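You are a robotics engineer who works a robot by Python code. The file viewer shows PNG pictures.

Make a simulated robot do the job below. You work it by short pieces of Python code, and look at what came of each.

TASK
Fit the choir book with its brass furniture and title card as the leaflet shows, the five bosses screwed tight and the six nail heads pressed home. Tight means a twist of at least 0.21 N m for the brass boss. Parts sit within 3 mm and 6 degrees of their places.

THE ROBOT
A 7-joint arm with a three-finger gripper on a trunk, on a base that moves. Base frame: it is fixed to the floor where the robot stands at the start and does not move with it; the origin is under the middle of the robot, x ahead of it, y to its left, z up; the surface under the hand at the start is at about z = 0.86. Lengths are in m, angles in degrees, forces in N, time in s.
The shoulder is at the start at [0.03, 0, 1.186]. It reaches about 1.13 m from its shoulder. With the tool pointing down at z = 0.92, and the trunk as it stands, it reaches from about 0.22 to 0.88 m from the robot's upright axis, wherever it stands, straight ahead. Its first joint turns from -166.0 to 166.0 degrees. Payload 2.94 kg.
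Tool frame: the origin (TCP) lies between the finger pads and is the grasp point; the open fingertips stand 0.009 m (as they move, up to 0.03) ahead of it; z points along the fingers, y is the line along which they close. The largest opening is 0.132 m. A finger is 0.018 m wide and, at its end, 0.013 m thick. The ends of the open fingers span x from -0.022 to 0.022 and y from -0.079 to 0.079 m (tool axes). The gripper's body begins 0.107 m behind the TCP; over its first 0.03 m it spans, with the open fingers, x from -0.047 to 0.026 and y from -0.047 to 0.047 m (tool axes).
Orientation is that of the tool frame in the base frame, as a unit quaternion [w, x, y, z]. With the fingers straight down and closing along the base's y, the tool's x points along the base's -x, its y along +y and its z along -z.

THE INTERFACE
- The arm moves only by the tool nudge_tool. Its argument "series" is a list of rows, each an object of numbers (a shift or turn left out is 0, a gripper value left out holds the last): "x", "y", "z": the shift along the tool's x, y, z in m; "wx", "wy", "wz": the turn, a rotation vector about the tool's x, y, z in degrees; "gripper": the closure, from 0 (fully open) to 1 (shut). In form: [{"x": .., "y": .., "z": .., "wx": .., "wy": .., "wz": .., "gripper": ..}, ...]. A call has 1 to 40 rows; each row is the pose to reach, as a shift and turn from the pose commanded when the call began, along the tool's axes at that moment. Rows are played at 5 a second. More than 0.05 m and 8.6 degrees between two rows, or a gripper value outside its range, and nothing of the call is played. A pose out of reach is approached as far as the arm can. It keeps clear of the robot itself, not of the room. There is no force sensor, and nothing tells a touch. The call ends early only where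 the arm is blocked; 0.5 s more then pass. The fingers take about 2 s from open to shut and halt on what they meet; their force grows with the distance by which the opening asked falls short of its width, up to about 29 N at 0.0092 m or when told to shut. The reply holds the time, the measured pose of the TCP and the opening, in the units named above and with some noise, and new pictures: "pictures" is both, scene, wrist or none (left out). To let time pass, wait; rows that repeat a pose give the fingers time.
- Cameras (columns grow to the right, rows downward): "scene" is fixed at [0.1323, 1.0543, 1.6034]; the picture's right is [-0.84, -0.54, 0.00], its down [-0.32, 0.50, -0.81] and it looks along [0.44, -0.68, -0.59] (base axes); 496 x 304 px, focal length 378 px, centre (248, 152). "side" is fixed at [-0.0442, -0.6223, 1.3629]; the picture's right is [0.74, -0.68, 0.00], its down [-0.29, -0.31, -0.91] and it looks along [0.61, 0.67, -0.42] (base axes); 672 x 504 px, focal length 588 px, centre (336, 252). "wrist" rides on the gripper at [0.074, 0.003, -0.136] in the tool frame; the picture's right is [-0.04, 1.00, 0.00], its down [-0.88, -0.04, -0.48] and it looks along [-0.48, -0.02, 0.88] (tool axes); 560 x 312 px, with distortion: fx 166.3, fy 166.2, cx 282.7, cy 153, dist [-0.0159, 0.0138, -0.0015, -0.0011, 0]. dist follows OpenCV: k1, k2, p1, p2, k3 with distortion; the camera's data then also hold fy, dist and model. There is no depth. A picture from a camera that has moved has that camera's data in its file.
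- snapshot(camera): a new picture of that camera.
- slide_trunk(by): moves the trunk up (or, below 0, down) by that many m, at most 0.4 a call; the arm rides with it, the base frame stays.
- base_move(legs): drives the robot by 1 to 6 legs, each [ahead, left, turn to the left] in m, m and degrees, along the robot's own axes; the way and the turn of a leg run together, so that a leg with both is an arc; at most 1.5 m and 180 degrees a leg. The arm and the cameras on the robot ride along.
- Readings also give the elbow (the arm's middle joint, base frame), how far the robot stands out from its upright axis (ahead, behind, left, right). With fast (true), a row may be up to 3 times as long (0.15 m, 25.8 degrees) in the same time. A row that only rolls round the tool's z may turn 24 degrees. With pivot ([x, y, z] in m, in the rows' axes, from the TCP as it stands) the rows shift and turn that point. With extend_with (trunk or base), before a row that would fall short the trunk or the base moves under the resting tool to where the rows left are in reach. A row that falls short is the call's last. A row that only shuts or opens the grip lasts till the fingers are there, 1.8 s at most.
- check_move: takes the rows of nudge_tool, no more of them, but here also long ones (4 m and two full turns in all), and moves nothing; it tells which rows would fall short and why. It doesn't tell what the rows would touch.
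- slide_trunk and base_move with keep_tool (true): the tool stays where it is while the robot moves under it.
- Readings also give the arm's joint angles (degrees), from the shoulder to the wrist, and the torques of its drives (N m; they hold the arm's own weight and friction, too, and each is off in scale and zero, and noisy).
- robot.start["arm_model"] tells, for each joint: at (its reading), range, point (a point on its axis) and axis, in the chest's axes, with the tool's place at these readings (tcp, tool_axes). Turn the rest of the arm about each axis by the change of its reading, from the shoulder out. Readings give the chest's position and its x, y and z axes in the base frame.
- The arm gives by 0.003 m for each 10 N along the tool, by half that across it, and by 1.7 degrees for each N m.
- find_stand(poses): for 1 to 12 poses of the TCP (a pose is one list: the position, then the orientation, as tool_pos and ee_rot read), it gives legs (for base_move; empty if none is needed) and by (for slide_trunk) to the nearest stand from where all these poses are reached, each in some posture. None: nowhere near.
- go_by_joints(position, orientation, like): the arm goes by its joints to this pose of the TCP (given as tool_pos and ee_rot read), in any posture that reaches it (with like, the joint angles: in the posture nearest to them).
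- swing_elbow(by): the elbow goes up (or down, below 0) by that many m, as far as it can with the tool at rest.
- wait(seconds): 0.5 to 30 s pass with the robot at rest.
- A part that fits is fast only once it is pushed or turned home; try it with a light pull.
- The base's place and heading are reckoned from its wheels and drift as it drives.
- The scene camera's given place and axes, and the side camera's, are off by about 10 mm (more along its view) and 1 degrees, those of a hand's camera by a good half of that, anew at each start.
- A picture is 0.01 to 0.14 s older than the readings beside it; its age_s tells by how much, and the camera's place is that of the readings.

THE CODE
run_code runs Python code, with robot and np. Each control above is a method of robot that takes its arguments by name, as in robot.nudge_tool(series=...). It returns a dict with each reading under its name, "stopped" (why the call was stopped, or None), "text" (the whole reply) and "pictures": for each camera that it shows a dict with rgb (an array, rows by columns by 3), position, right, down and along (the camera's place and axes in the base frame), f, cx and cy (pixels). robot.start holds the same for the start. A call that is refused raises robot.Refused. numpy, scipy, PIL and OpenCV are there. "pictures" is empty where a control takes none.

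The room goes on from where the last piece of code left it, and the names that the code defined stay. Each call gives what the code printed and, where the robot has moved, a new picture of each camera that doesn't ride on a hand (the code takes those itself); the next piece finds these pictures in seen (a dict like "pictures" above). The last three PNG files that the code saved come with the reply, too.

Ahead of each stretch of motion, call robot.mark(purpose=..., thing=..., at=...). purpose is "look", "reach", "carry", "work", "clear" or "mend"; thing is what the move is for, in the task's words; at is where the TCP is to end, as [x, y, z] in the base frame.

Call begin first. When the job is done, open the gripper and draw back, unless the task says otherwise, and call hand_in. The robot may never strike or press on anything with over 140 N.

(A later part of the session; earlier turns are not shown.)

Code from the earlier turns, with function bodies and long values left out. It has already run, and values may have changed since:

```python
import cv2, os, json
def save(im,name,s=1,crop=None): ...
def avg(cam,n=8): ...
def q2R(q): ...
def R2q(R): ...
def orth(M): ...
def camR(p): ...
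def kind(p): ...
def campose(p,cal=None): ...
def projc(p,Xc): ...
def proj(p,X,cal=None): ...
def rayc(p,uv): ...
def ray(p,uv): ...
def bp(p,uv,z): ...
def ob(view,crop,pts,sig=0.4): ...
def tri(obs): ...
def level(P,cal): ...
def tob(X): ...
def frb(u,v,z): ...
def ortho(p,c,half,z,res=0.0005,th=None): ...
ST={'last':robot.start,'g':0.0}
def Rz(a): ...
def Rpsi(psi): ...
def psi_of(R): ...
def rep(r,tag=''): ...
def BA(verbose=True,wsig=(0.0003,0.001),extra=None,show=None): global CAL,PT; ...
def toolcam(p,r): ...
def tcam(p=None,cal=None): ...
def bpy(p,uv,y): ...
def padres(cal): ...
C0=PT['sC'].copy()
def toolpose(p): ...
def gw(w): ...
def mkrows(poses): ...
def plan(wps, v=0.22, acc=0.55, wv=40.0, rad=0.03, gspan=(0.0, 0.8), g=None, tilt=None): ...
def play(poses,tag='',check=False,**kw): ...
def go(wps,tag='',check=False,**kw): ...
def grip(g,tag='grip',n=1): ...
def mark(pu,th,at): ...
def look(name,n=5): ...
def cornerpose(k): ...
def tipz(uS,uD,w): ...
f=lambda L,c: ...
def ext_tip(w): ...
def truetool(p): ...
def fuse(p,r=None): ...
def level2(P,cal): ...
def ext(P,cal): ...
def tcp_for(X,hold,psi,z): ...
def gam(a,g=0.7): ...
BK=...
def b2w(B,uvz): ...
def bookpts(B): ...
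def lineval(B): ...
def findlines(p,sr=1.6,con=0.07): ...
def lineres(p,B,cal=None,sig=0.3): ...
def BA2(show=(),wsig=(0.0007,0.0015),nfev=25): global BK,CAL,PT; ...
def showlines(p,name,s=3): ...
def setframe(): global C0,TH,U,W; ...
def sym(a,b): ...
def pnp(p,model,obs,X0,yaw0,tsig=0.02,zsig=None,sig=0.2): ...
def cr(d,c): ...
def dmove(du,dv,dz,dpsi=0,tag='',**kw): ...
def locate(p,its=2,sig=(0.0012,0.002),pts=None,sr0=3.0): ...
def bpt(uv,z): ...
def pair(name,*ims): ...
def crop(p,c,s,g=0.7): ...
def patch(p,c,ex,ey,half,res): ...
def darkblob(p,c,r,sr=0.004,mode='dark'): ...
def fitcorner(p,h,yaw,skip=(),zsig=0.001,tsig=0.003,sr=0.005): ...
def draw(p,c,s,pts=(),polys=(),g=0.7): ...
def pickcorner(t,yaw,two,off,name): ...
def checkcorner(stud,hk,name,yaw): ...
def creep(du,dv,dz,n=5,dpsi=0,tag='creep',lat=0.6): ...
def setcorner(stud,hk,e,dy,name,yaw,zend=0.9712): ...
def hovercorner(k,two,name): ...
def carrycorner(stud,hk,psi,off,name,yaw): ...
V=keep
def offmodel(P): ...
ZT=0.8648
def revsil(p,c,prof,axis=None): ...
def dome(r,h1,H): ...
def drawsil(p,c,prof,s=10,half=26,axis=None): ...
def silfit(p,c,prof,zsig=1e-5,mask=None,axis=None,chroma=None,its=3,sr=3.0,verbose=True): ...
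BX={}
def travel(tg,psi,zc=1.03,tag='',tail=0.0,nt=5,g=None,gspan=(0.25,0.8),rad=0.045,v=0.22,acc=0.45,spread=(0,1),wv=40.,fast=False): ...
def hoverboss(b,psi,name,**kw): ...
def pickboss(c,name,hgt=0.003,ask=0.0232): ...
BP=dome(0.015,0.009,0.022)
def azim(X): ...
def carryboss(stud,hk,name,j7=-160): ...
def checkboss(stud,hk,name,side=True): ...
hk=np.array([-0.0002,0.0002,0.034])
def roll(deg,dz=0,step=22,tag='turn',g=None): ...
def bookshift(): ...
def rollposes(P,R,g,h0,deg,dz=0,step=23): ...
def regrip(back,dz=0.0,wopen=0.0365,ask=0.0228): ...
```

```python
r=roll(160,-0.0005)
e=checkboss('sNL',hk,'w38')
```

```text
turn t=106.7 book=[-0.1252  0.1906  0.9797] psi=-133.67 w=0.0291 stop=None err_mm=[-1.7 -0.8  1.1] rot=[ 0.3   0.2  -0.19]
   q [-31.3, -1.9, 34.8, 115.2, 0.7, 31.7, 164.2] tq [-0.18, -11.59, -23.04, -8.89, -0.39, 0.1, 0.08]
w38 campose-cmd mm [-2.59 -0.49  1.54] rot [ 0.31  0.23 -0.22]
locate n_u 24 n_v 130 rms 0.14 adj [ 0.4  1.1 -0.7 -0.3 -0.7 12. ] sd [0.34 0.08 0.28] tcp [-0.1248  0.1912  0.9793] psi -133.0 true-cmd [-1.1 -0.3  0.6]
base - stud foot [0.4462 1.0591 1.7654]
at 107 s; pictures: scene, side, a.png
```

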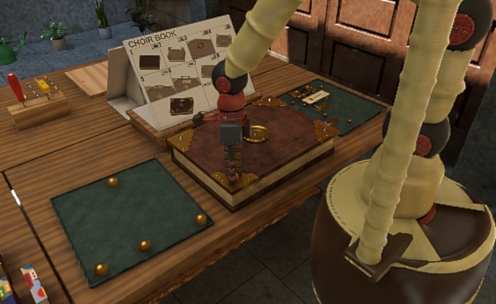

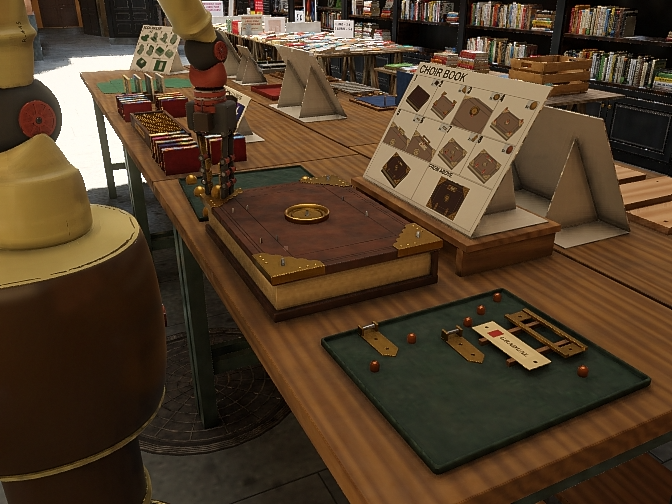

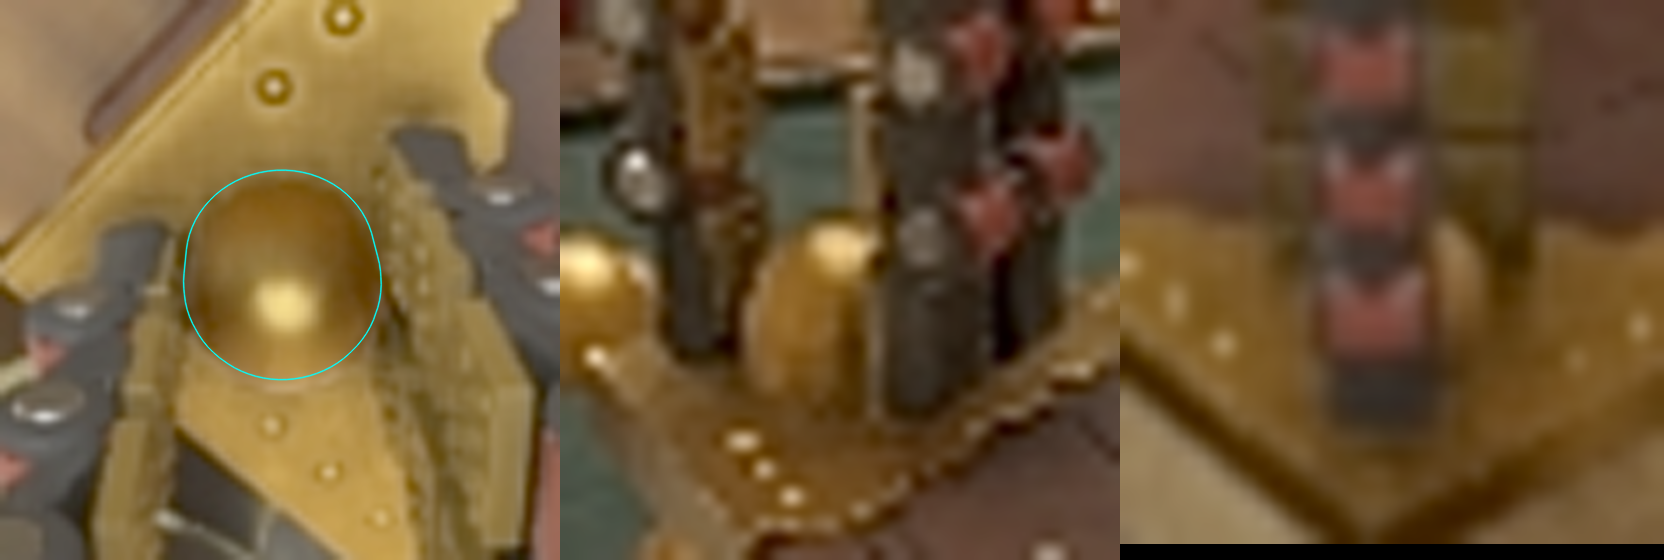

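```python
r=regrip(326,0.0012)
e=checkboss('sNL',hk,'w39'); os.rename('a.png','b.png')
r=roll(165,-0.0004)
e=checkboss('sNL',hk,'w40')
```

```text
regrip t=111.9 book=[-0.1261  0.1897  0.98  ] psi=-167.31 w=0.0291 stop=None err_mm=[-2.8 -1.4  0.2] rot=[-0.11  0.12  0.18]
   q [-31.6, -2.3, 35.1, 114.9, -0.1, 32.2, -161.2] tq [-0.94, -10.8, -22.78, -8.83, 0.19, 0.19, 0.14]
w39 campose-cmd mm [-3.54 -0.71  3.12] rot [-0.17  0.15  0.23]
locate n_u 135 n_v 61 rms 0.09 adj [ 2.3  0.4 -0.1 -0.2 -0.5  0.1] sd [0.28 0.28 0.25] tcp [-0.1243  0.1909  0.9813] psi -167.28 true-cmd [-0.8 -0.7  1.5]
base - stud foot [0.8713 0.6228 3.8346]
turn t=114.1 book=[-0.1267  0.1888  0.98  ] psi=27.38 w=0.0291 stop=None err_mm=[-3.7 -2.   0.6] rot=[-0.11 -0.01 -0.14]
   q [-31.7, -2.5, 35.4, 114.9, -0.4, 32.1, 4.5] tq [-1.79, -9.66, -20.07, -6.7, 1.08, 0.75, 0.11]
w40 campose-cmd mm [-2.42 -1.63  3.25] rot [-0.21  0.06 -0.1 ]
locate n_u 217 n_v 29 rms 0.12 adj [ 0.5 -0.5 -0.4 -2.3  0.6  6. ] sd [0.16 0.24 0.28] tcp [-0.1258  0.1889  0.9808] psi 27.74 true-cmd [-2.7 -2.2  1.4]
base - stud foot [-0.2654 -0.9193  3.3511]
at 114 s; pictures: scene, side, b.png, a.png
```

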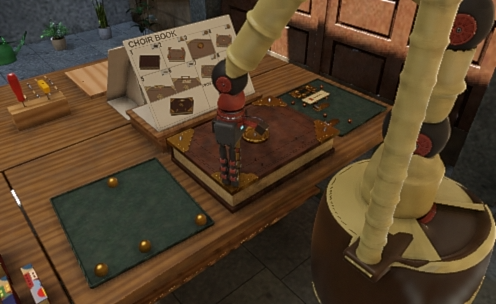

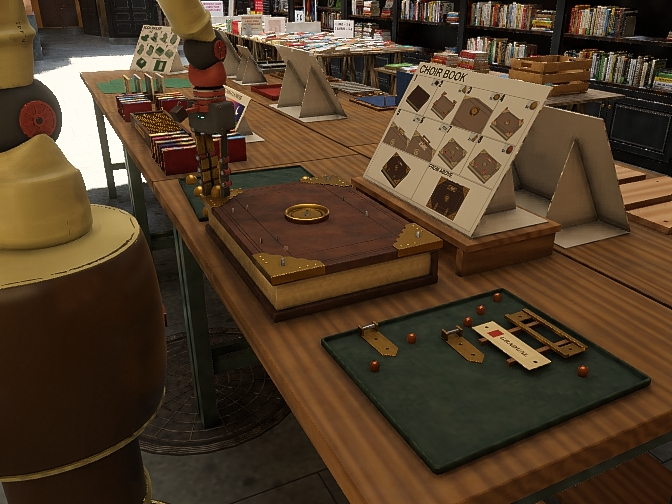

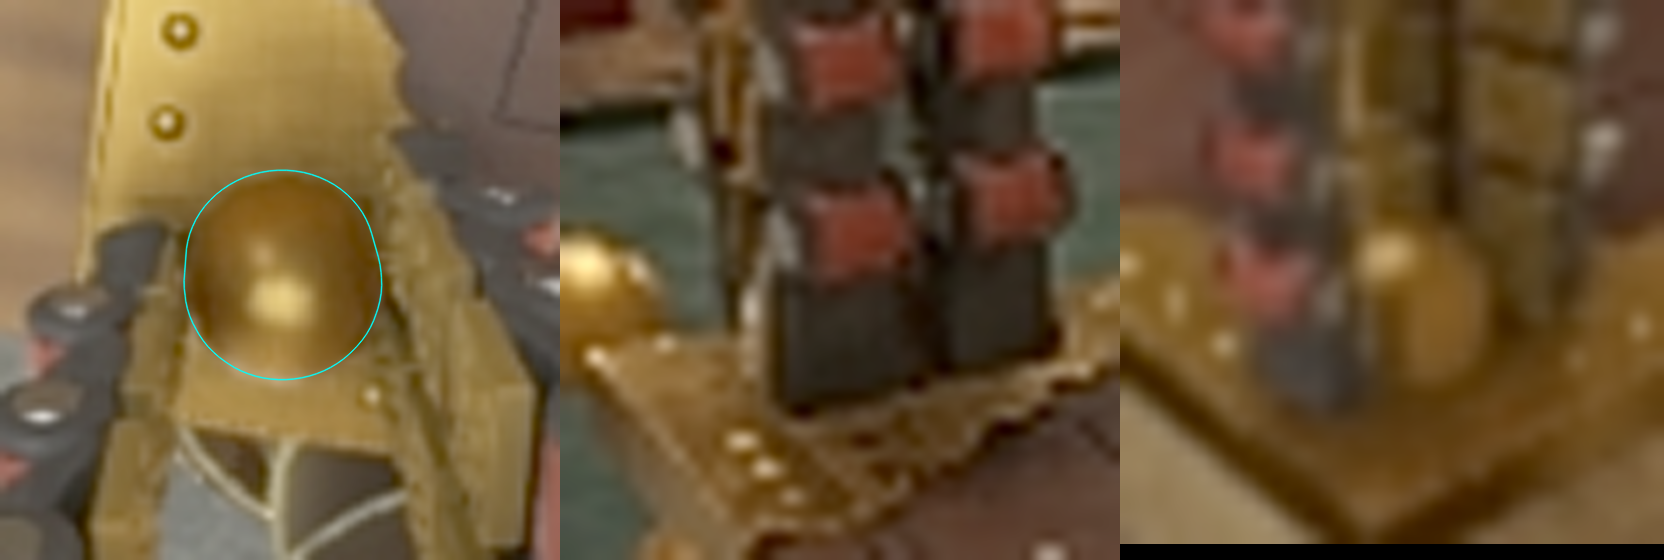

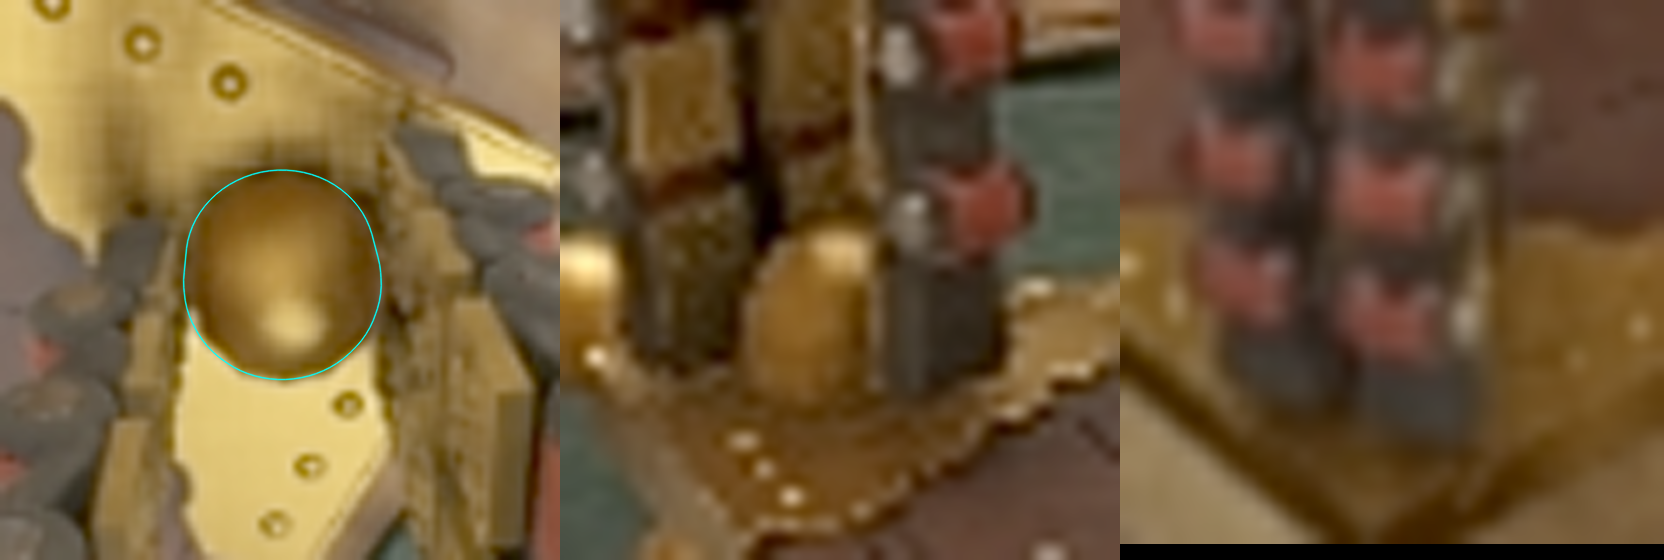

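```python
r=roll(160,-0.0003)
e=checkboss('sNL',hk,'w41')
```

```text
turn t=116.5 book=[-0.1275  0.1891  0.9792] psi=-132.84 w=0.0291 stop=None err_mm=[-4.3 -1.5  0.1] rot=[ 0.3   0.2  -0.35]
   q [-31.3, -2.5, 35.6, 114.6, 0.7, 32.1, 163.4] tq [-0.22, -10.93, -23.26, -9.64, -0.25, -0.81, 0.19]
w41 campose-cmd mm [-4.06 -0.47  1.5 ] rot [ 0.26  0.17 -0.38]
locate n_u 22 n_v 131 rms 0.06 adj [ 1.7  0.7  0.5 -0.4 -4.5  3. ] sd [0.39 0.09 0.29] tcp [-0.1253  0.1909  0.9801] psi -132.68 true-cmd [-1.7 -0.5  1. ]
base - stud foot [0.0883 0.7815 2.6565]
at 116 s; pictures: scene, side, a.png
```

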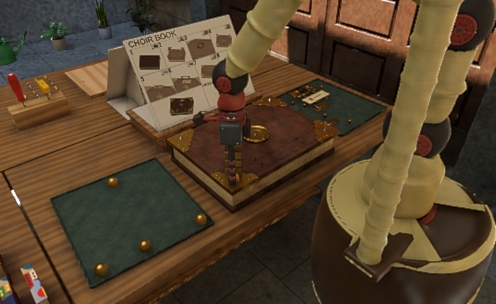

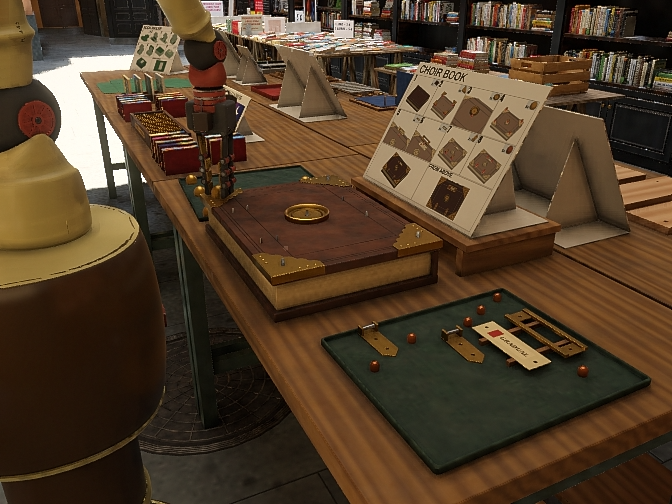

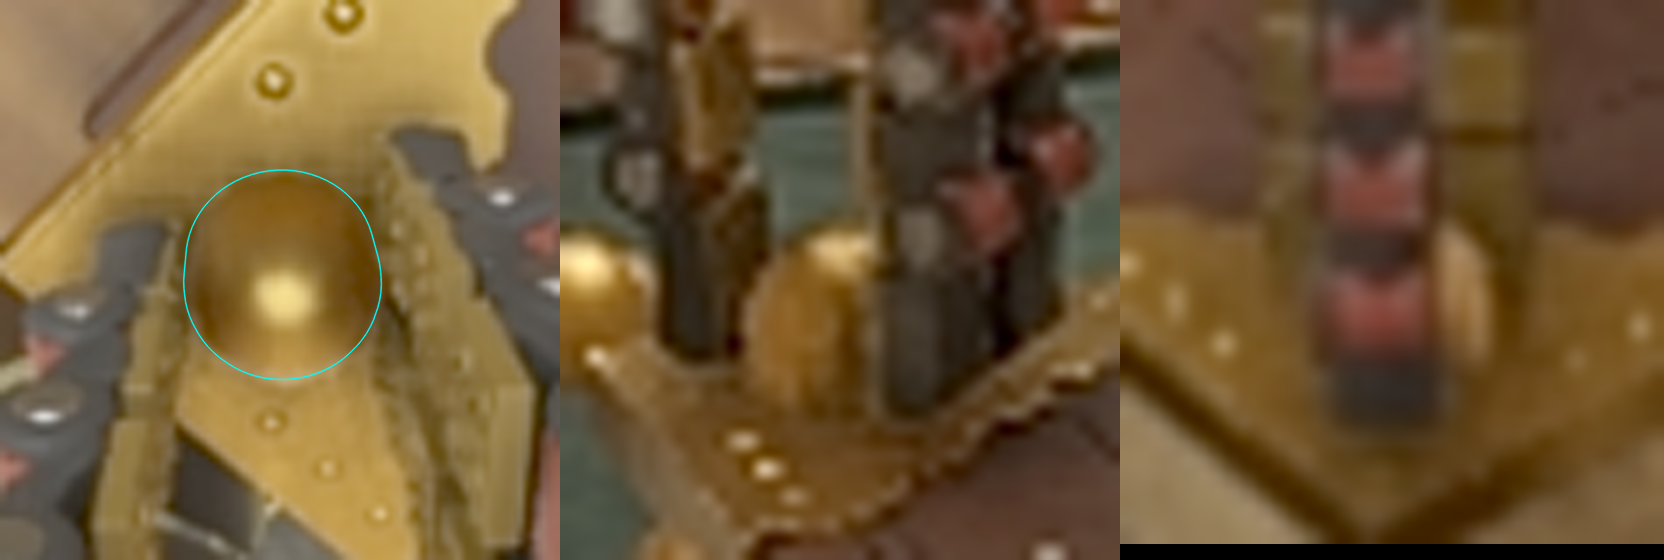

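```python
r=regrip(326,0.0003)
for i in range(6):
    r=roll(45,0)
    if abs(r['joint torques'][6]-0.09)>0.2: break
e=checkboss('sNL',hk,'w42')
```

```text
regrip t=121.8 book=[-0.1254  0.1905  0.9793] psi=-166.39 w=0.0296 stop=None err_mm=[-1.9 -0.8 -0.1] rot=[0.   0.11 0.09]
   q [-31.5, -2.6, 35.9, 114.4, 0.2, 32.3, -162.5] tq [-1.04, -11.25, -22.82, -8.06, 0.19, 0.18, 0.15]
turn t=123.0 book=[-0.1256  0.1901  0.9792] psi=148.48 w=0.0296 stop=None err_mm=[-2.2 -1.1 -0.2] rot=[ 0.16 -0.2  -0.04]
   q [-31.4, -2.8, 36.1, 114.6, 0.2, 31.9, -117.5] tq [-1.69, -10.1, -22.72, -9.14, 0.31, 0.12, 0.01]
turn t=124.1 book=[-0.1259  0.1901  0.9788] psi=103.37 w=0.0296 stop=None err_mm=[-2.5 -1.1 -0.6] rot=[-0.33 -0.15 -0.14]
   q [-31.9, -2.7, 36.0, 114.4, -0.6, 32.1, -71.1] tq [-2.73, -10.73, -23.02, -9.85, 1.02, -0.55, 0.02]
turn t=125.2 book=[-0.1249  0.1893  0.9795] psi=58.73 w=0.0292 stop=None err_mm=[-1.8 -2.1  0.1] rot=[-0.21 -0.08  0.21]
   q [-31.8, -2.8, 36.1, 114.5, -0.6, 31.9, -26.5] tq [-2.56, -11.25, -23.3, -9.24, 1.32, -0.2, 0.16]
turn t=126.4 book=[-0.1249  0.189   0.9796] psi=13.96 w=0.0292 stop=None err_mm=[-1.9 -2.4  0.2] rot=[-0.12 -0.11  0.44]
   q [-31.7, -2.8, 36.1, 114.5, -0.2, 31.9, 17.8] tq [-2.47, -11.5, -23.83, -9.57, 1.33, -0.47, 0.24]
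turn t=127.8 book=[-0.1249  0.1894  0.9788] psi=-31.27 w=0.0292 stop=None err_mm=[-1.8 -2.  -0.6] rot=[-0.1   0.05  0.22]
   q [-31.5, -2.7, 36.1, 114.4, 0.0, 32.1, 62.6] tq [-1.69, -11.06, -23.41, -10.14, 0.71, -0.94, 0.21]
turn t=129.4 book=[-0.1255  0.1896  0.9792] psi=-76.30 w=0.0292 stop=None err_mm=[-2.3 -1.6 -0.2] rot=[-0.15  0.33  0.18]
   q [-31.6, -2.7, 36.1, 114.3, 0.0, 32.4, 107.8] tq [-1.23, -11.77, -25.35, -11.22, 0.56, -1.47, 0.11]
w42 campose-cmd mm [-3.61 -1.61  1.16] rot [-0.13  0.23  0.07]
locate n_u 67 n_v 76 rms 0.07 adj [ 0.6  0.2  0.1  0.1 -0.2 -0.9] sd [0.29 0.23 0.39] tcp [-0.1257  0.1898  0.9799] psi -76.41 true-cmd [-2.4 -1.4  0.5]
base - stud foot [-0.2125 -0.454   2.4535]
at 129 s; pictures: scene, side, a.png
```

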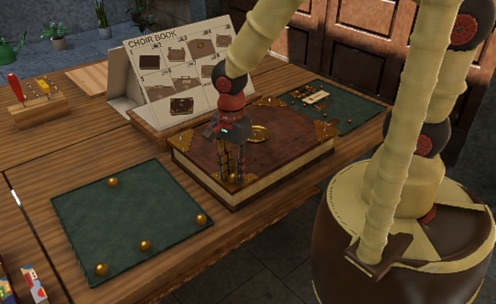

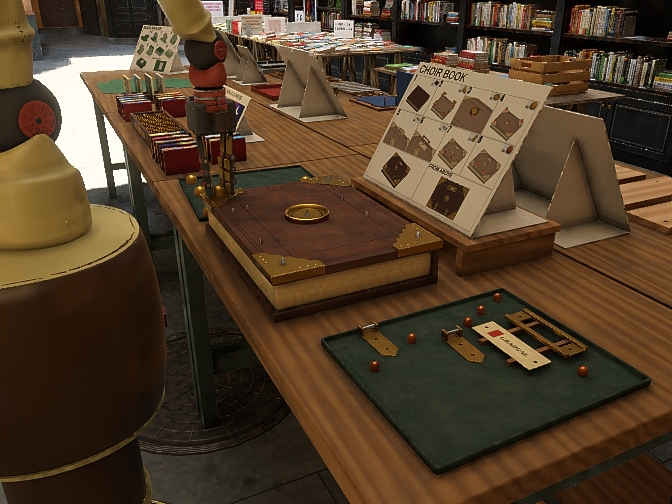

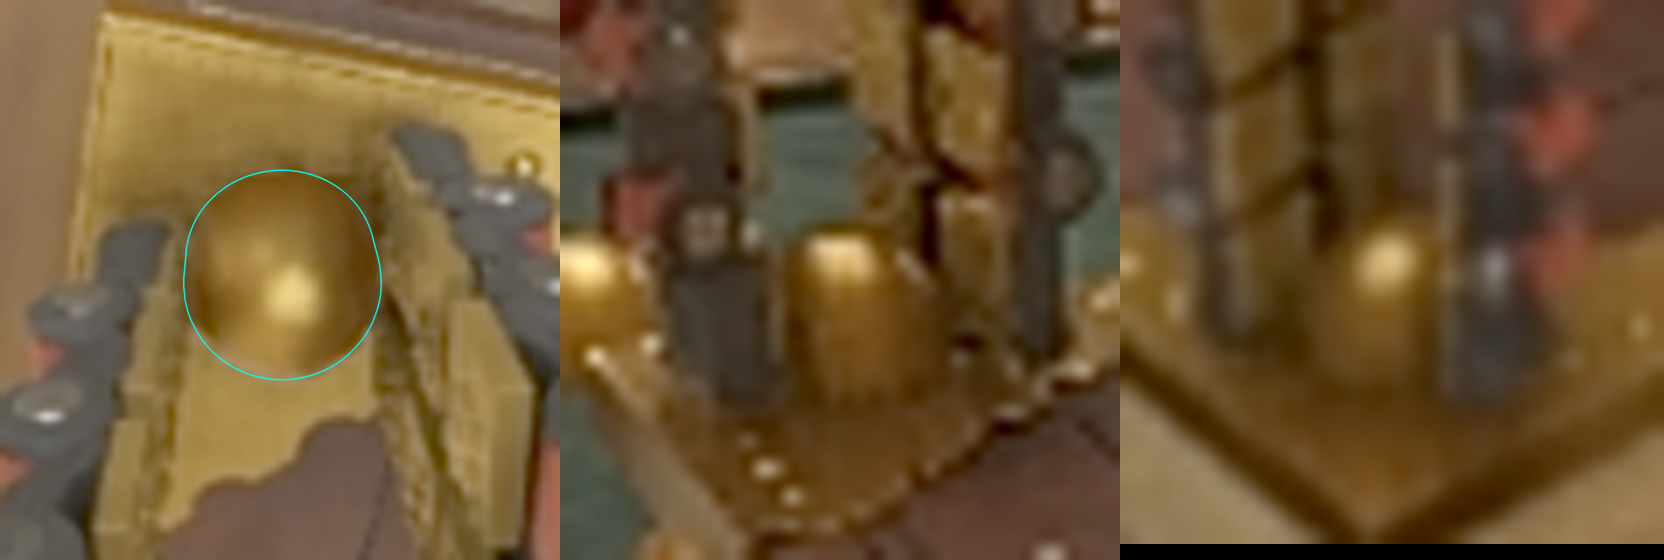

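```python
grip(gw(0.0185),'squeeze')
pa=look('w43a'); fuse(pa)
r=roll(15,0); pb=look('w43b'); fuse(pb)
r=roll(15,0); pc=look('w43c'); fuse(pc)
pair('a.png',*[crop(q,(265,120,312,168),13,0.8) for q in (pa,pb,pc)])
```

```text
squeeze t=129.8 book=[-0.1255  0.1895  0.9792] psi=-76.30 w=0.0289 stop=None err_mm=[-2.3 -1.7 -0.2] rot=[-0.07  0.25  0.18]
   q [-31.5, -2.8, 36.1, 114.4, 0.2, 32.3, 107.5] tq [-1.47, -11.93, -24.64, -10.11, 0.48, -1.3, 0.17]
w43a campose-cmd mm [-2.79 -1.22  0.19] rot [-0.01  0.15  0.03]
turn t=130.4 book=[-0.1276  0.1887  0.9798] psi=-91.05 w=0.0292 stop=None err_mm=[-4.6 -1.9  0.4] rot=[0.08 0.48 0.44]
   q [-31.6, -2.5, 36.0, 114.1, 0.2, 32.8, 122.2] tq [-1.63, -12.25, -25.54, -10.91, 0.52, -1.71, 0.24]
w43b campose-cmd mm [-4.11 -1.23  1.45] rot [-0.07  0.64  0.44]
turn t=131.0 book=[-0.1249  0.1918  0.9797] psi=-105.93 w=0.0287 stop=None err_mm=[-1.   0.3  0.3] rot=[0.3  0.16 0.55]
   q [-31.4, -2.8, 36.1, 114.3, 0.7, 32.2, 136.6] tq [-1.38, -11.78, -23.61, -8.65, -0.09, -0.19, 0.07]
w43c campose-cmd mm [-2.69 -0.6   1.76] rot [0.37 0.12 0.49]
at 131 s; pictures: scene, side, a.png
```

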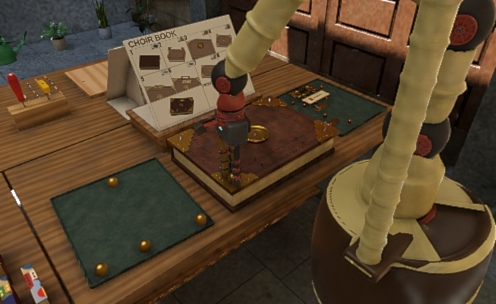

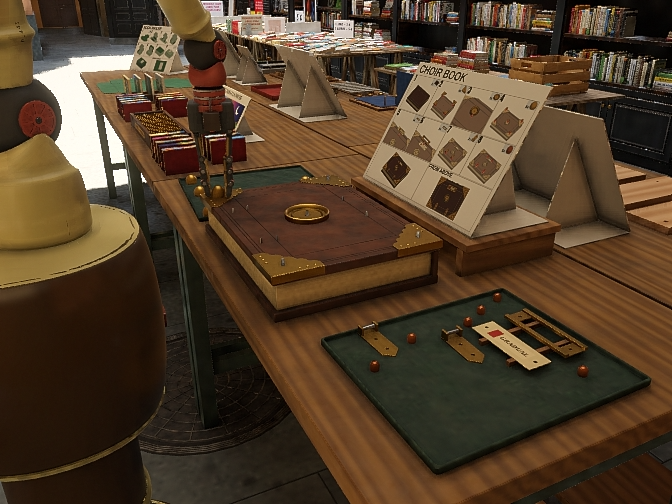

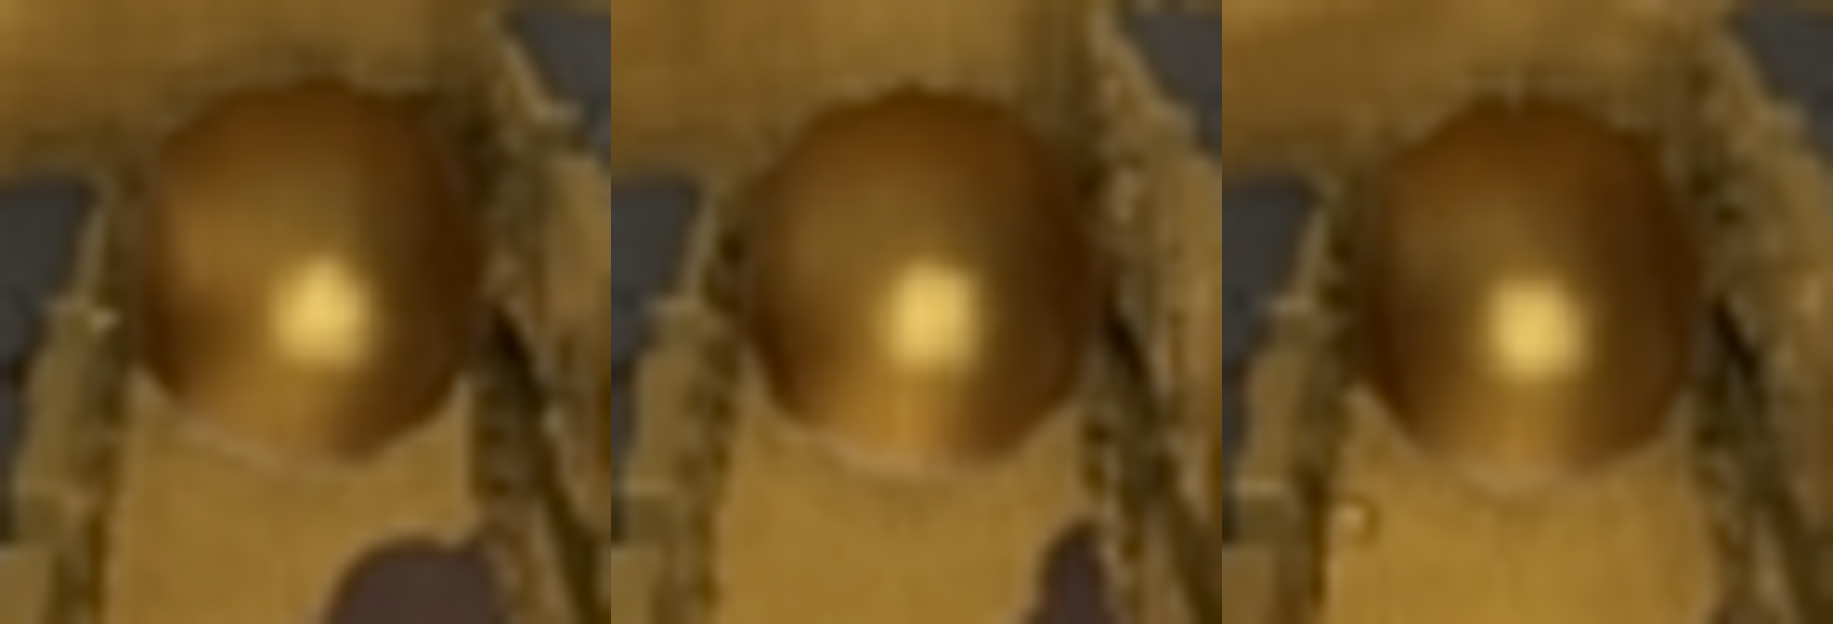

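```python
qs=[]
for i in range(4):
    r=play(rollposes(ST['P'],ST['R'],ST['g'],0,4,0,step=2),'inch'); qs.append(look('w44_%d'%i,3)); fuse(qs[-1])
pair('a.png',*[crop(q,(267,122,310,168),11,0.8) for q in qs])
```

```text
inch t=131.6 book=[-0.1244  0.1922  0.9797] psi=-109.77 w=0.0286 stop=None err_mm=[-0.5  0.5  0.3] rot=[ 0.2  -0.16  0.71]
   q [-31.6, -2.9, 36.1, 114.5, 0.4, 31.9, 140.9] tq [-0.89, -11.9, -22.27, -7.4, 0.6, 0.73, 0.28]
w44_0 campose-cmd mm [-2.71  0.46  1.61] rot [ 0.16 -0.1   0.65]
inch t=132.4 book=[-0.1244  0.1921  0.9798] psi=-113.46 w=0.0286 stop=None err_mm=[-0.5  0.4  0.4] rot=[ 0.24 -0.27  1.02]
   q [-31.6, -3.1, 36.1, 114.6, 0.3, 31.8, 144.5] tq [-0.11, -11.72, -21.87, -6.46, 0.52, 1.62, 0.41]
w44_1 campose-cmd mm [-0.84  0.37  1.43] rot [ 0.2  -0.27  1.02]
inch t=133.3 book=[-0.1243  0.1918  0.9798] psi=-117.57 w=0.0286 stop=None err_mm=[-0.5  0.1  0.4] rot=[ 0.24 -0.28  0.91]
   q [-31.6, -3.1, 36.2, 114.6, 0.2, 31.7, 148.9] tq [-0.24, -11.12, -22.31, -7.14, 0.22, 1.67, 0.38]
w44_2 campose-cmd mm [-1.83 -0.78  2.2 ] rot [ 0.11 -0.27  0.74]
inch t=133.9 book=[-0.1247  0.1906  0.9796] psi=-121.64 w=0.0295 stop=None err_mm=[-1.2 -0.9  0.2] rot=[-0.07 -0.15  0.85]
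   q [-31.6, -3.1, 36.1, 114.6, -0.1, 31.9, 153.3] tq [-0.87, -10.57, -22.46, -7.55, 0.53, 1.35, 0.39]
w44_3 campose-cmd mm [-2.84 -1.37  1.49] rot [-0.1  -0.15  0.67]
at 134 s; pictures: scene, side, a.png
```

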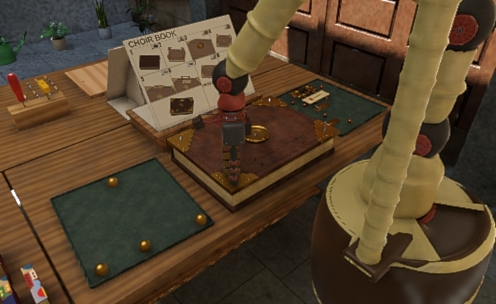

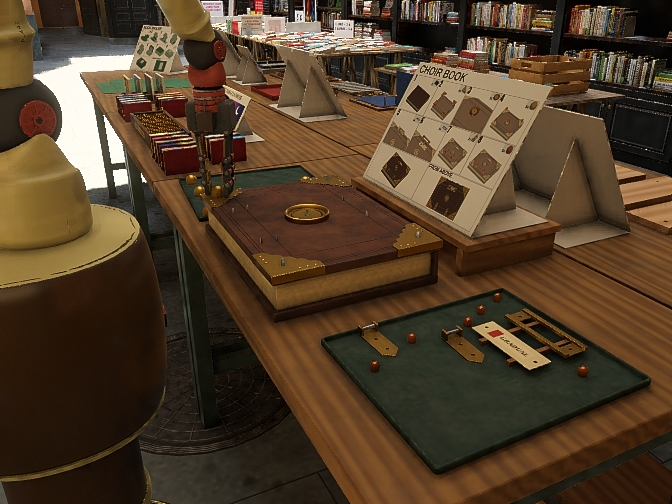

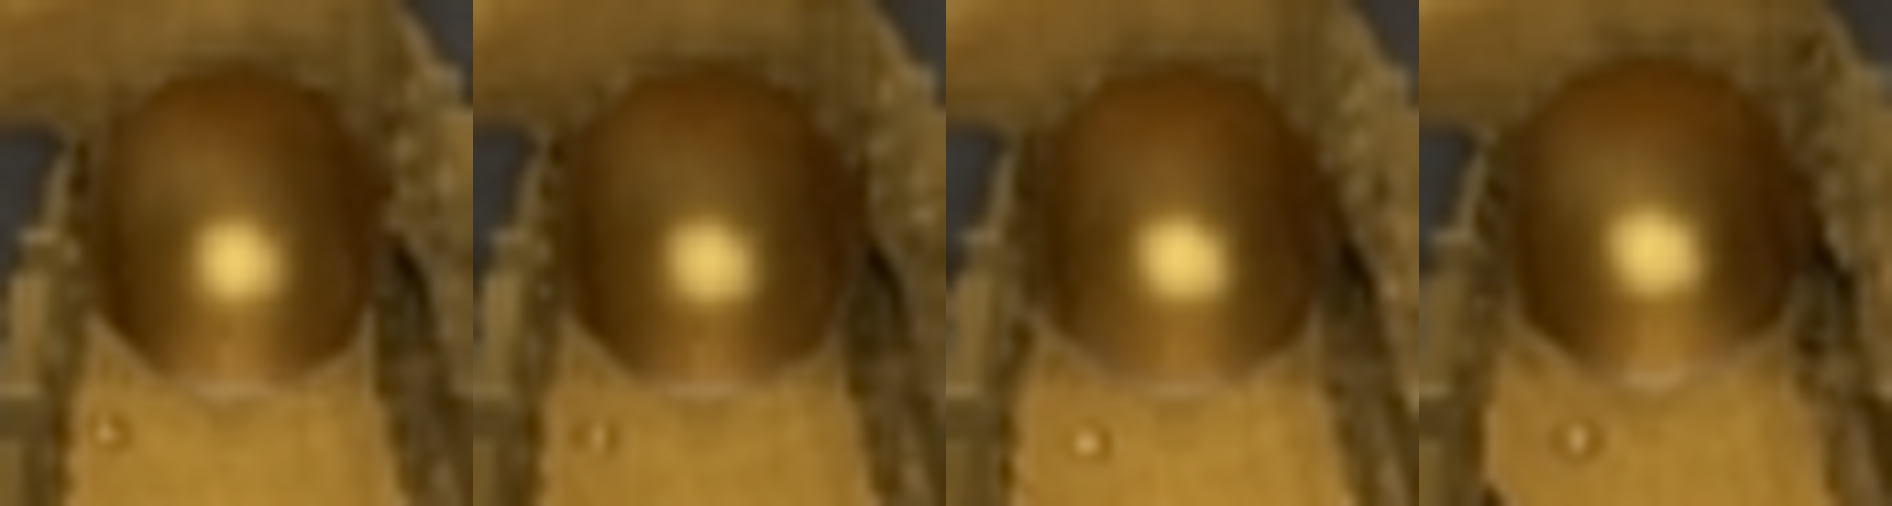

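```python
print(ST['psi'])
mark('clear','brass boss',ST['P']+[0,0,0.035])
grip(gw(0.042),'open')
p=look('w45'); fuse(p); locate(p); a45=crop(p,(235,75,345,190),5)
for k in list(V):
    if k in ('w27','w32','w33','w34','w35','w36','w37','w38','w39','w40','w41','w42') or k.startswith(('w43','w44')): V[k]['contact']=True
def offmodel(P):
    A=[];Y=[];w=[]
    ks=[k for k in V if 'cmdP' in V[k] and k not in ('w2','w5','w9','w11','w14','w19') and not V[k].get('contact')]
    for i,k in enumerate(ks):
        p=V[k]; A.append(np.r_[1,(p['cmdP']-C0)[:2]]); Y.append(truetool(p)[0]-p['cmdP']); w.append(0.93**(len(ks)-i)*(0.4+np.exp(-np.linalg.norm(p['cmdP']-P)/0.15)))
    A=np.array(A);Y=np.array(Y);w=np.sqrt(np.array(w))[:,None]
    co=np.linalg.lstsq(np.vstack([A*w,[[0,.1,0],[0,0,.1]]]),np.vstack([Y*w,np.zeros((2,3))]),rcond=None)[0]
    return np.r_[1,(P-C0)[:2]]@co
BPc=dome(0.0146,0.009,0.0216)
def hoverboss(b,psi,name,**kw):
    tg=BX[b].copy(); tg[2]=0.932; tg-=offmodel(tg)
    mark('reach','brass boss',tg-[0,0,0.033])
    travel(tg,psi,zc=1.02,tag='hover '+b,g=gw(0.042),spread=(0.1,0.8),gspan=(0.3,0.8),**kw)
    p=look(name); fuse(p); locate(p); c=silfit(p,BX[b],BPc); return c
def pickboss(c,name,hgt=0.003,ask=0.0228):
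    tg=c.copy(); tg[2]=ZT+hgt+0.031; 
    go([(tg-offmodel(tg),ST['psi'])],'down',v=0.08,acc=0.2)
    p=look(name); fuse(p); P,R=truetool(p); c=silfit(p,c,BPc); hk=R.T@(c-P); print('boss base in tool',hk*1000)
    a=drawsil(p,c,BP,s=7,half=35)
    assert abs(hk[0])<0.003 and abs(hk[1])<0.004
    grip(gw(ask),'close'); q=look(name+'c'); fuse(q); P,R=truetool(q)
    pair('b.png',a,drawsil(q,P+R@[0,0.0002,hk[2]],BP,s=7,half=35)); return hk
c=hoverboss('B3',-3,'w46')
hk=pickboss(c,'w47')
pair('a.png',a45,crop(V['w46'],(0,0,560,312),2))
```

```text
-122.48528502470643
open t=134.9 book=[-0.1249  0.1901  0.9799] psi=-122.25 w=0.0416 stop=None err_mm=[-1.6 -1.3  0.5] rot=[-0.22 -0.08  0.23]
   q [-31.7, -3.0, 36.1, 114.5, -0.2, 32.1, 153.9] tq [-1.67, -11.25, -22.91, -8.9, 0.21, 0.11, 0.08]
w45 campose-cmd mm [-2.86 -1.1   2.67] rot [-0.08 -0.15  0.26]
locate n_u 58 n_v 147 rms 0.11 adj [ 0.2 -0.1 -0.1  1.1 -1.6  0.2] sd [0.36 0.08 0.18] tcp [-0.1252  0.1902  0.9808] psi -122.23 true-cmd [-1.8 -1.2  1.3]
hover B3 t=139.0 book=[-0.1042  0.4574  0.9311] psi=-2.89 w=0.0418 stop=None err_mm=[-0.7 -2.   0.5] rot=[-0.09  0.13  0.11]
   q [-52.7, 24.3, 30.1, 84.9, 0.1, 40.5, 55.4] tq [-1.69, -19.21, -28.72, -10.62, 0.5, 0.11, 0.16]
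w46 campose-cmd mm [-1.12  0.05  0.92] rot [ 0.05  0.02 -0.07]
locate n_u 15 n_v 76 rms 0.06 adj [-0.1 -0.8  0.3  0.5  0.3  0. ] sd [0.82 0.81 0.64] tcp [-0.1046  0.4575  0.9316] psi -2.98 true-cmd [-1.  -1.7  0.9]
sil [-0.1077  0.4577  0.8648] grow px -0.29 n 48 mad 0.1
down t=140.4 book=[-0.1067  0.4578  0.8963] psi=-3.00 w=0.0418 stop=None err_mm=[-1.2 -1.4 -1.3] rot=[-0.09  0.13 -0.  ]
   q [-52.9, 26.7, 31.5, 84.3, 0.1, 37.3, 55.8] tq [-1.34, -20.53, -28.7, -9.58, 0.47, -0.04, 0.07]
w47 campose-cmd mm [-1.82 -0.42  0.97] rot [ 0.    0.06 -0.16]
sil [-0.1072  0.4579  0.8648] grow px -0.35 n 48 mad 0.16
boss base in tool [-0.0592 -0.1991 32.6106]
close t=141.8 book=[-0.1088  0.4572  0.8969] psi=-3.11 w=0.0293 stop=None err_mm=[-3.4 -1.4 -0.7] rot=[ 0.23 -0.04 -0.11]
   q [-53.0, 26.4, 31.7, 84.5, 0.2, 36.9, 55.8] tq [-1.61, -19.94, -28.37, -10.13, 0.52, 0.07, 0.1]
w47c campose-cmd mm [-3.42 -0.27  1.1 ] rot [ 0.18 -0.12 -0.22]
at 142 s; pictures: scene, side, b.png, a.png
```

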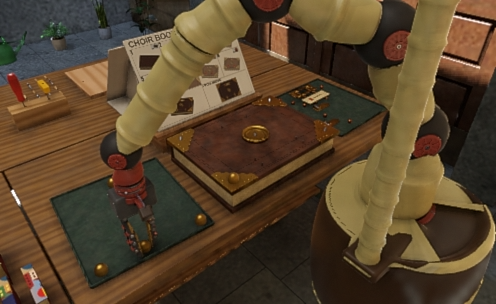

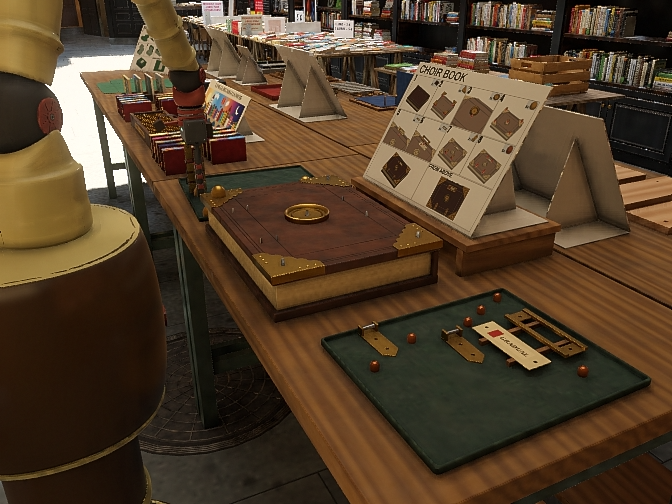

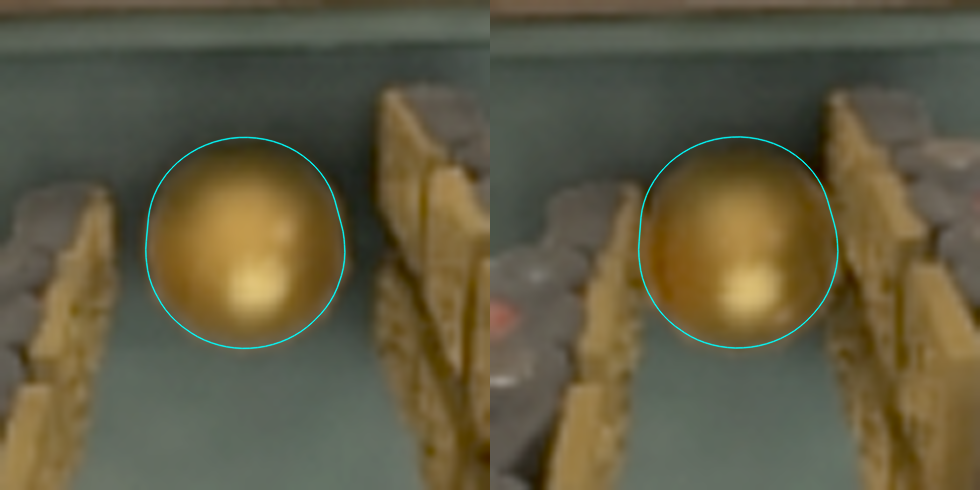

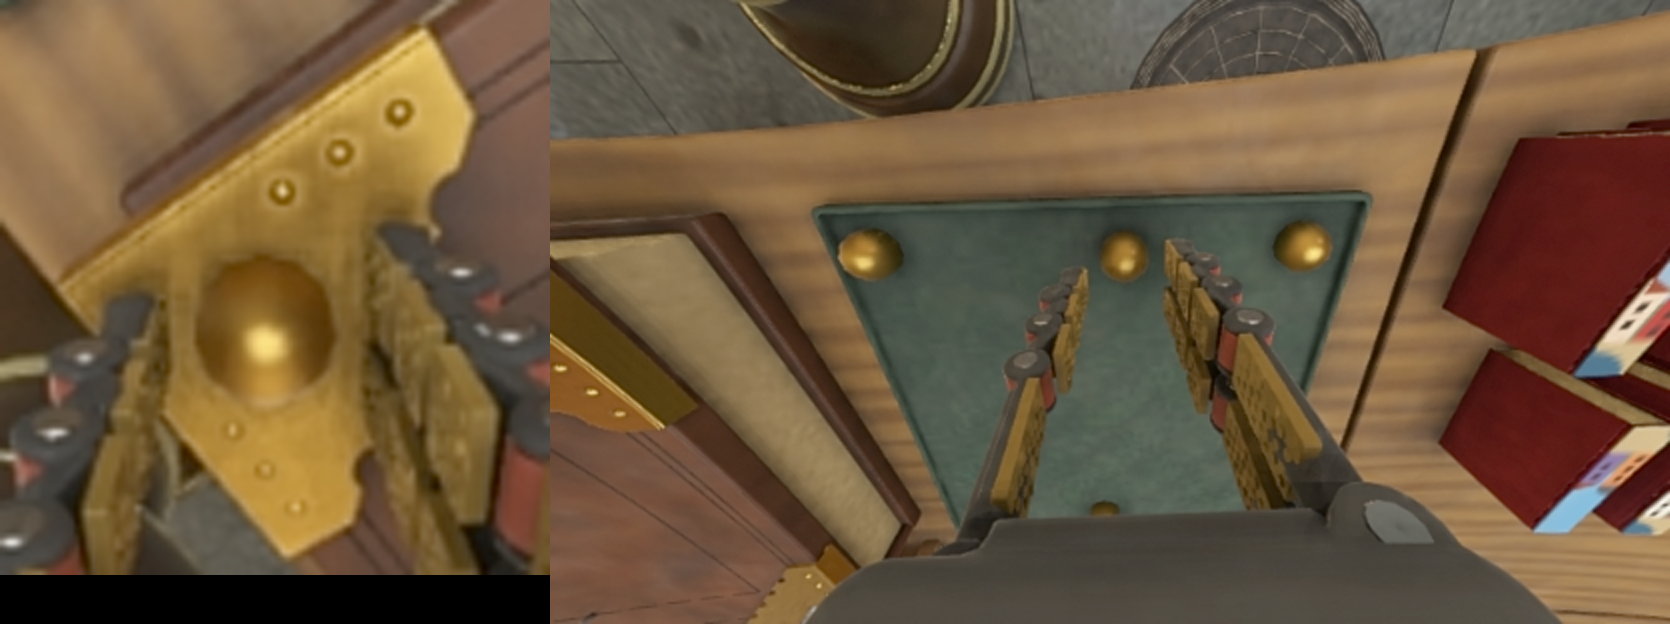

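```python
def carryboss(stud,hk,name,j7=-166):
    psi=azim(PT[stud])-j7
    tg=tcp_for(PT[stud],hk,psi,BK['z']+BK['hs']+0.003+hk[2]); tg=tg-offmodel(tg)
    mark('carry','brass boss',tg-[0,0,0.01])
    travel(tg,psi,zc=1.025,tag='carry',tail=0.01,nt=5,v=0.22,acc=0.4,rad=0.035,spread=(0.12,0.95))
    return checkboss(stud,hk,name)
hk=np.array([0.0,0.0002,0.0329])
e=carryboss('sNR',hk,'w48')
```

```text
carry t=147.7 book=[-0.1257 -0.1916  0.9925] psi=141.81 w=0.0293 stop=None err_mm=[-2.5 -3.   0.2] rot=[-0.1   0.05 -0.19]
   q [25.9, -6.8, 36.6, 117.0, -0.2, 32.9, -167.9] tq [-1.65, -10.17, -22.79, -9.53, 0.51, 0.03, 0.05]
w48 campose-cmd mm [-2.67 -2.1   0.45] rot [-0.12  0.02 -0.14]
locate n_u 87 n_v 117 rms 0.1 adj [ 0.5 -0.2  0.2 -1.  -0.8  0.3] sd [0.25 0.11 0.27] tcp [-0.1252 -0.1913  0.9927] psi 141.86 true-cmd [-1.9 -3.   0.4]
base - stud foot [ 0.1109 -1.6144 16.3525]
at 148 s; pictures: scene, side, a.png
```

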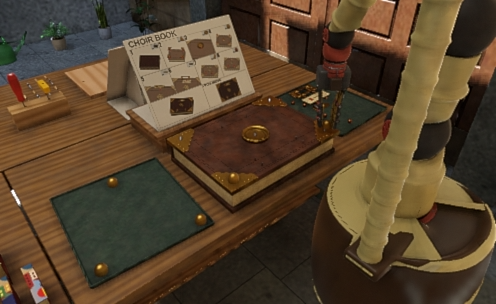

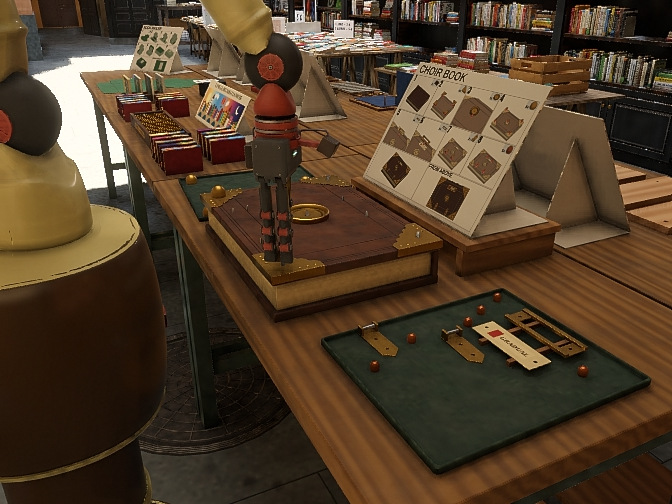

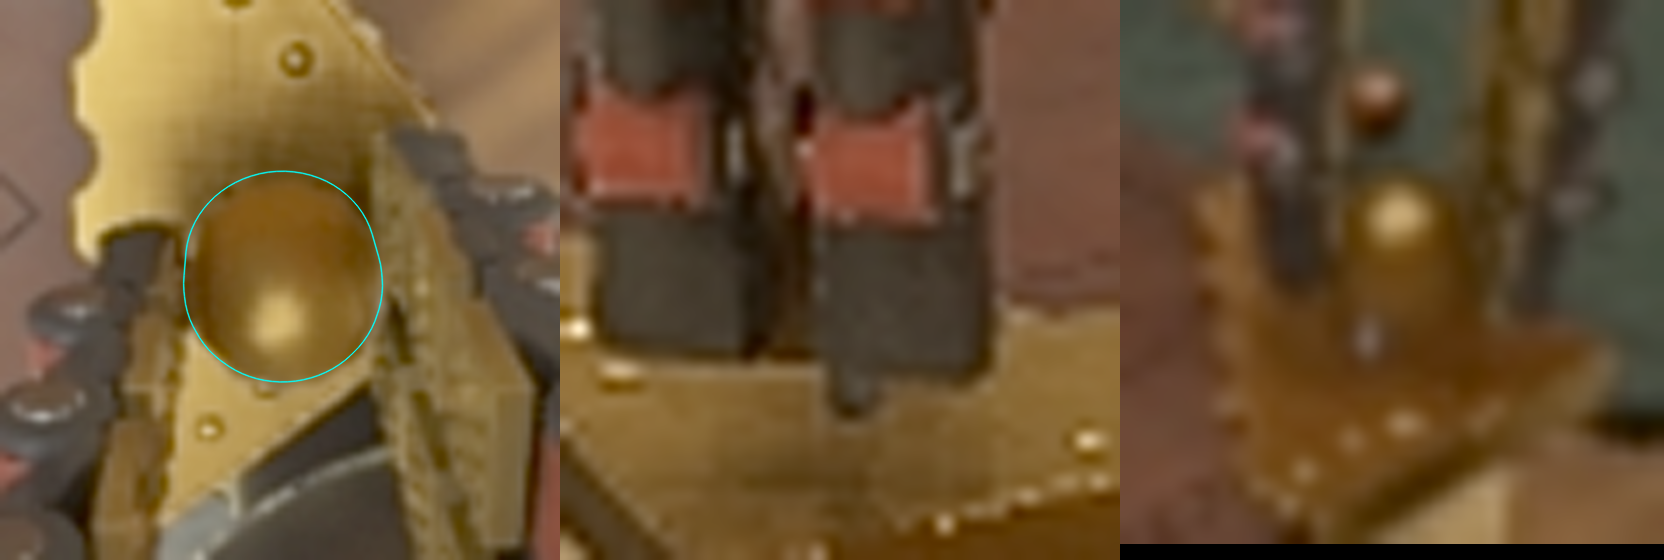

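```python
def seatboss(stud,hk,e,name):
    if np.hypot(*e[:2])>0.0007:
        creep(-e[0]*0.65,-e[1]*0.65,0.0135-e[2],4,lat=0.6); e=checkboss(stud,hk,name+'a')
        if np.hypot(*e[:2])>0.0013: print('off'); return e
    creep(-e[0]*0.6,-e[1]*0.6,0.0050-e[2],6,lat=0.3); e=checkboss(stud,hk,name+'b'); V[name+'b']['contact']=True
    return e
e=seatboss('sNR',hk,e,'w49')
```

```text
creep t=148.8 book=[-0.1268 -0.1903  0.9915] psi=141.81 w=0.0293 stop=None err_mm=[-3.4 -2.6  2. ] rot=[-0.2   0.11 -0.19]
   q [25.8, -6.8, 36.8, 117.1, -0.2, 32.6, -167.7] tq [-2.29, -9.27, -21.84, -9.17, 0.43, -0.11, 0.06]
w49a campose-cmd mm [-3.34 -1.85  1.85] rot [-0.18  0.05 -0.17]
locate n_u 87 n_v 119 rms 0.09 adj [ 0.9 -0.3 -0.7 -0.1 -1.5  0.5] sd [0.24 0.11 0.27] tcp [-0.1257 -0.19    0.9907] psi 141.85 true-cmd [-2.3 -2.6  1.2]
base - stud foot [-0.4338 -0.3199 14.2803]
creep t=150.2 book=[-0.1237 -0.1895  0.9831] psi=141.81 w=0.0293 stop=None err_mm=[-0.5 -2.8  2.9] rot=[-0.2   0.11 -0.19]
   q [25.7, -6.0, 37.3, 116.8, -0.1, 31.6, -167.6] tq [-2.18, -8.4, -18.26, -6.01, 0.6, 0.52, 0.13]
w49b campose-cmd mm [-2.43 -2.38  3.94] rot [-0.15 -0.13 -0.17]
locate n_u 90 n_v 121 rms 0.1 adj [ 0.4 -0.4 -0.2 -0.2 -0.9  1.1] sd [0.23 0.1  0.24] tcp [-0.1241 -0.1899  0.9833] psi 141.89 true-cmd [-1.  -3.1  3.1]
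base - stud foot [ 1.2517 -0.2031  6.9581]
at 150 s; pictures: scene, side, a.png
```

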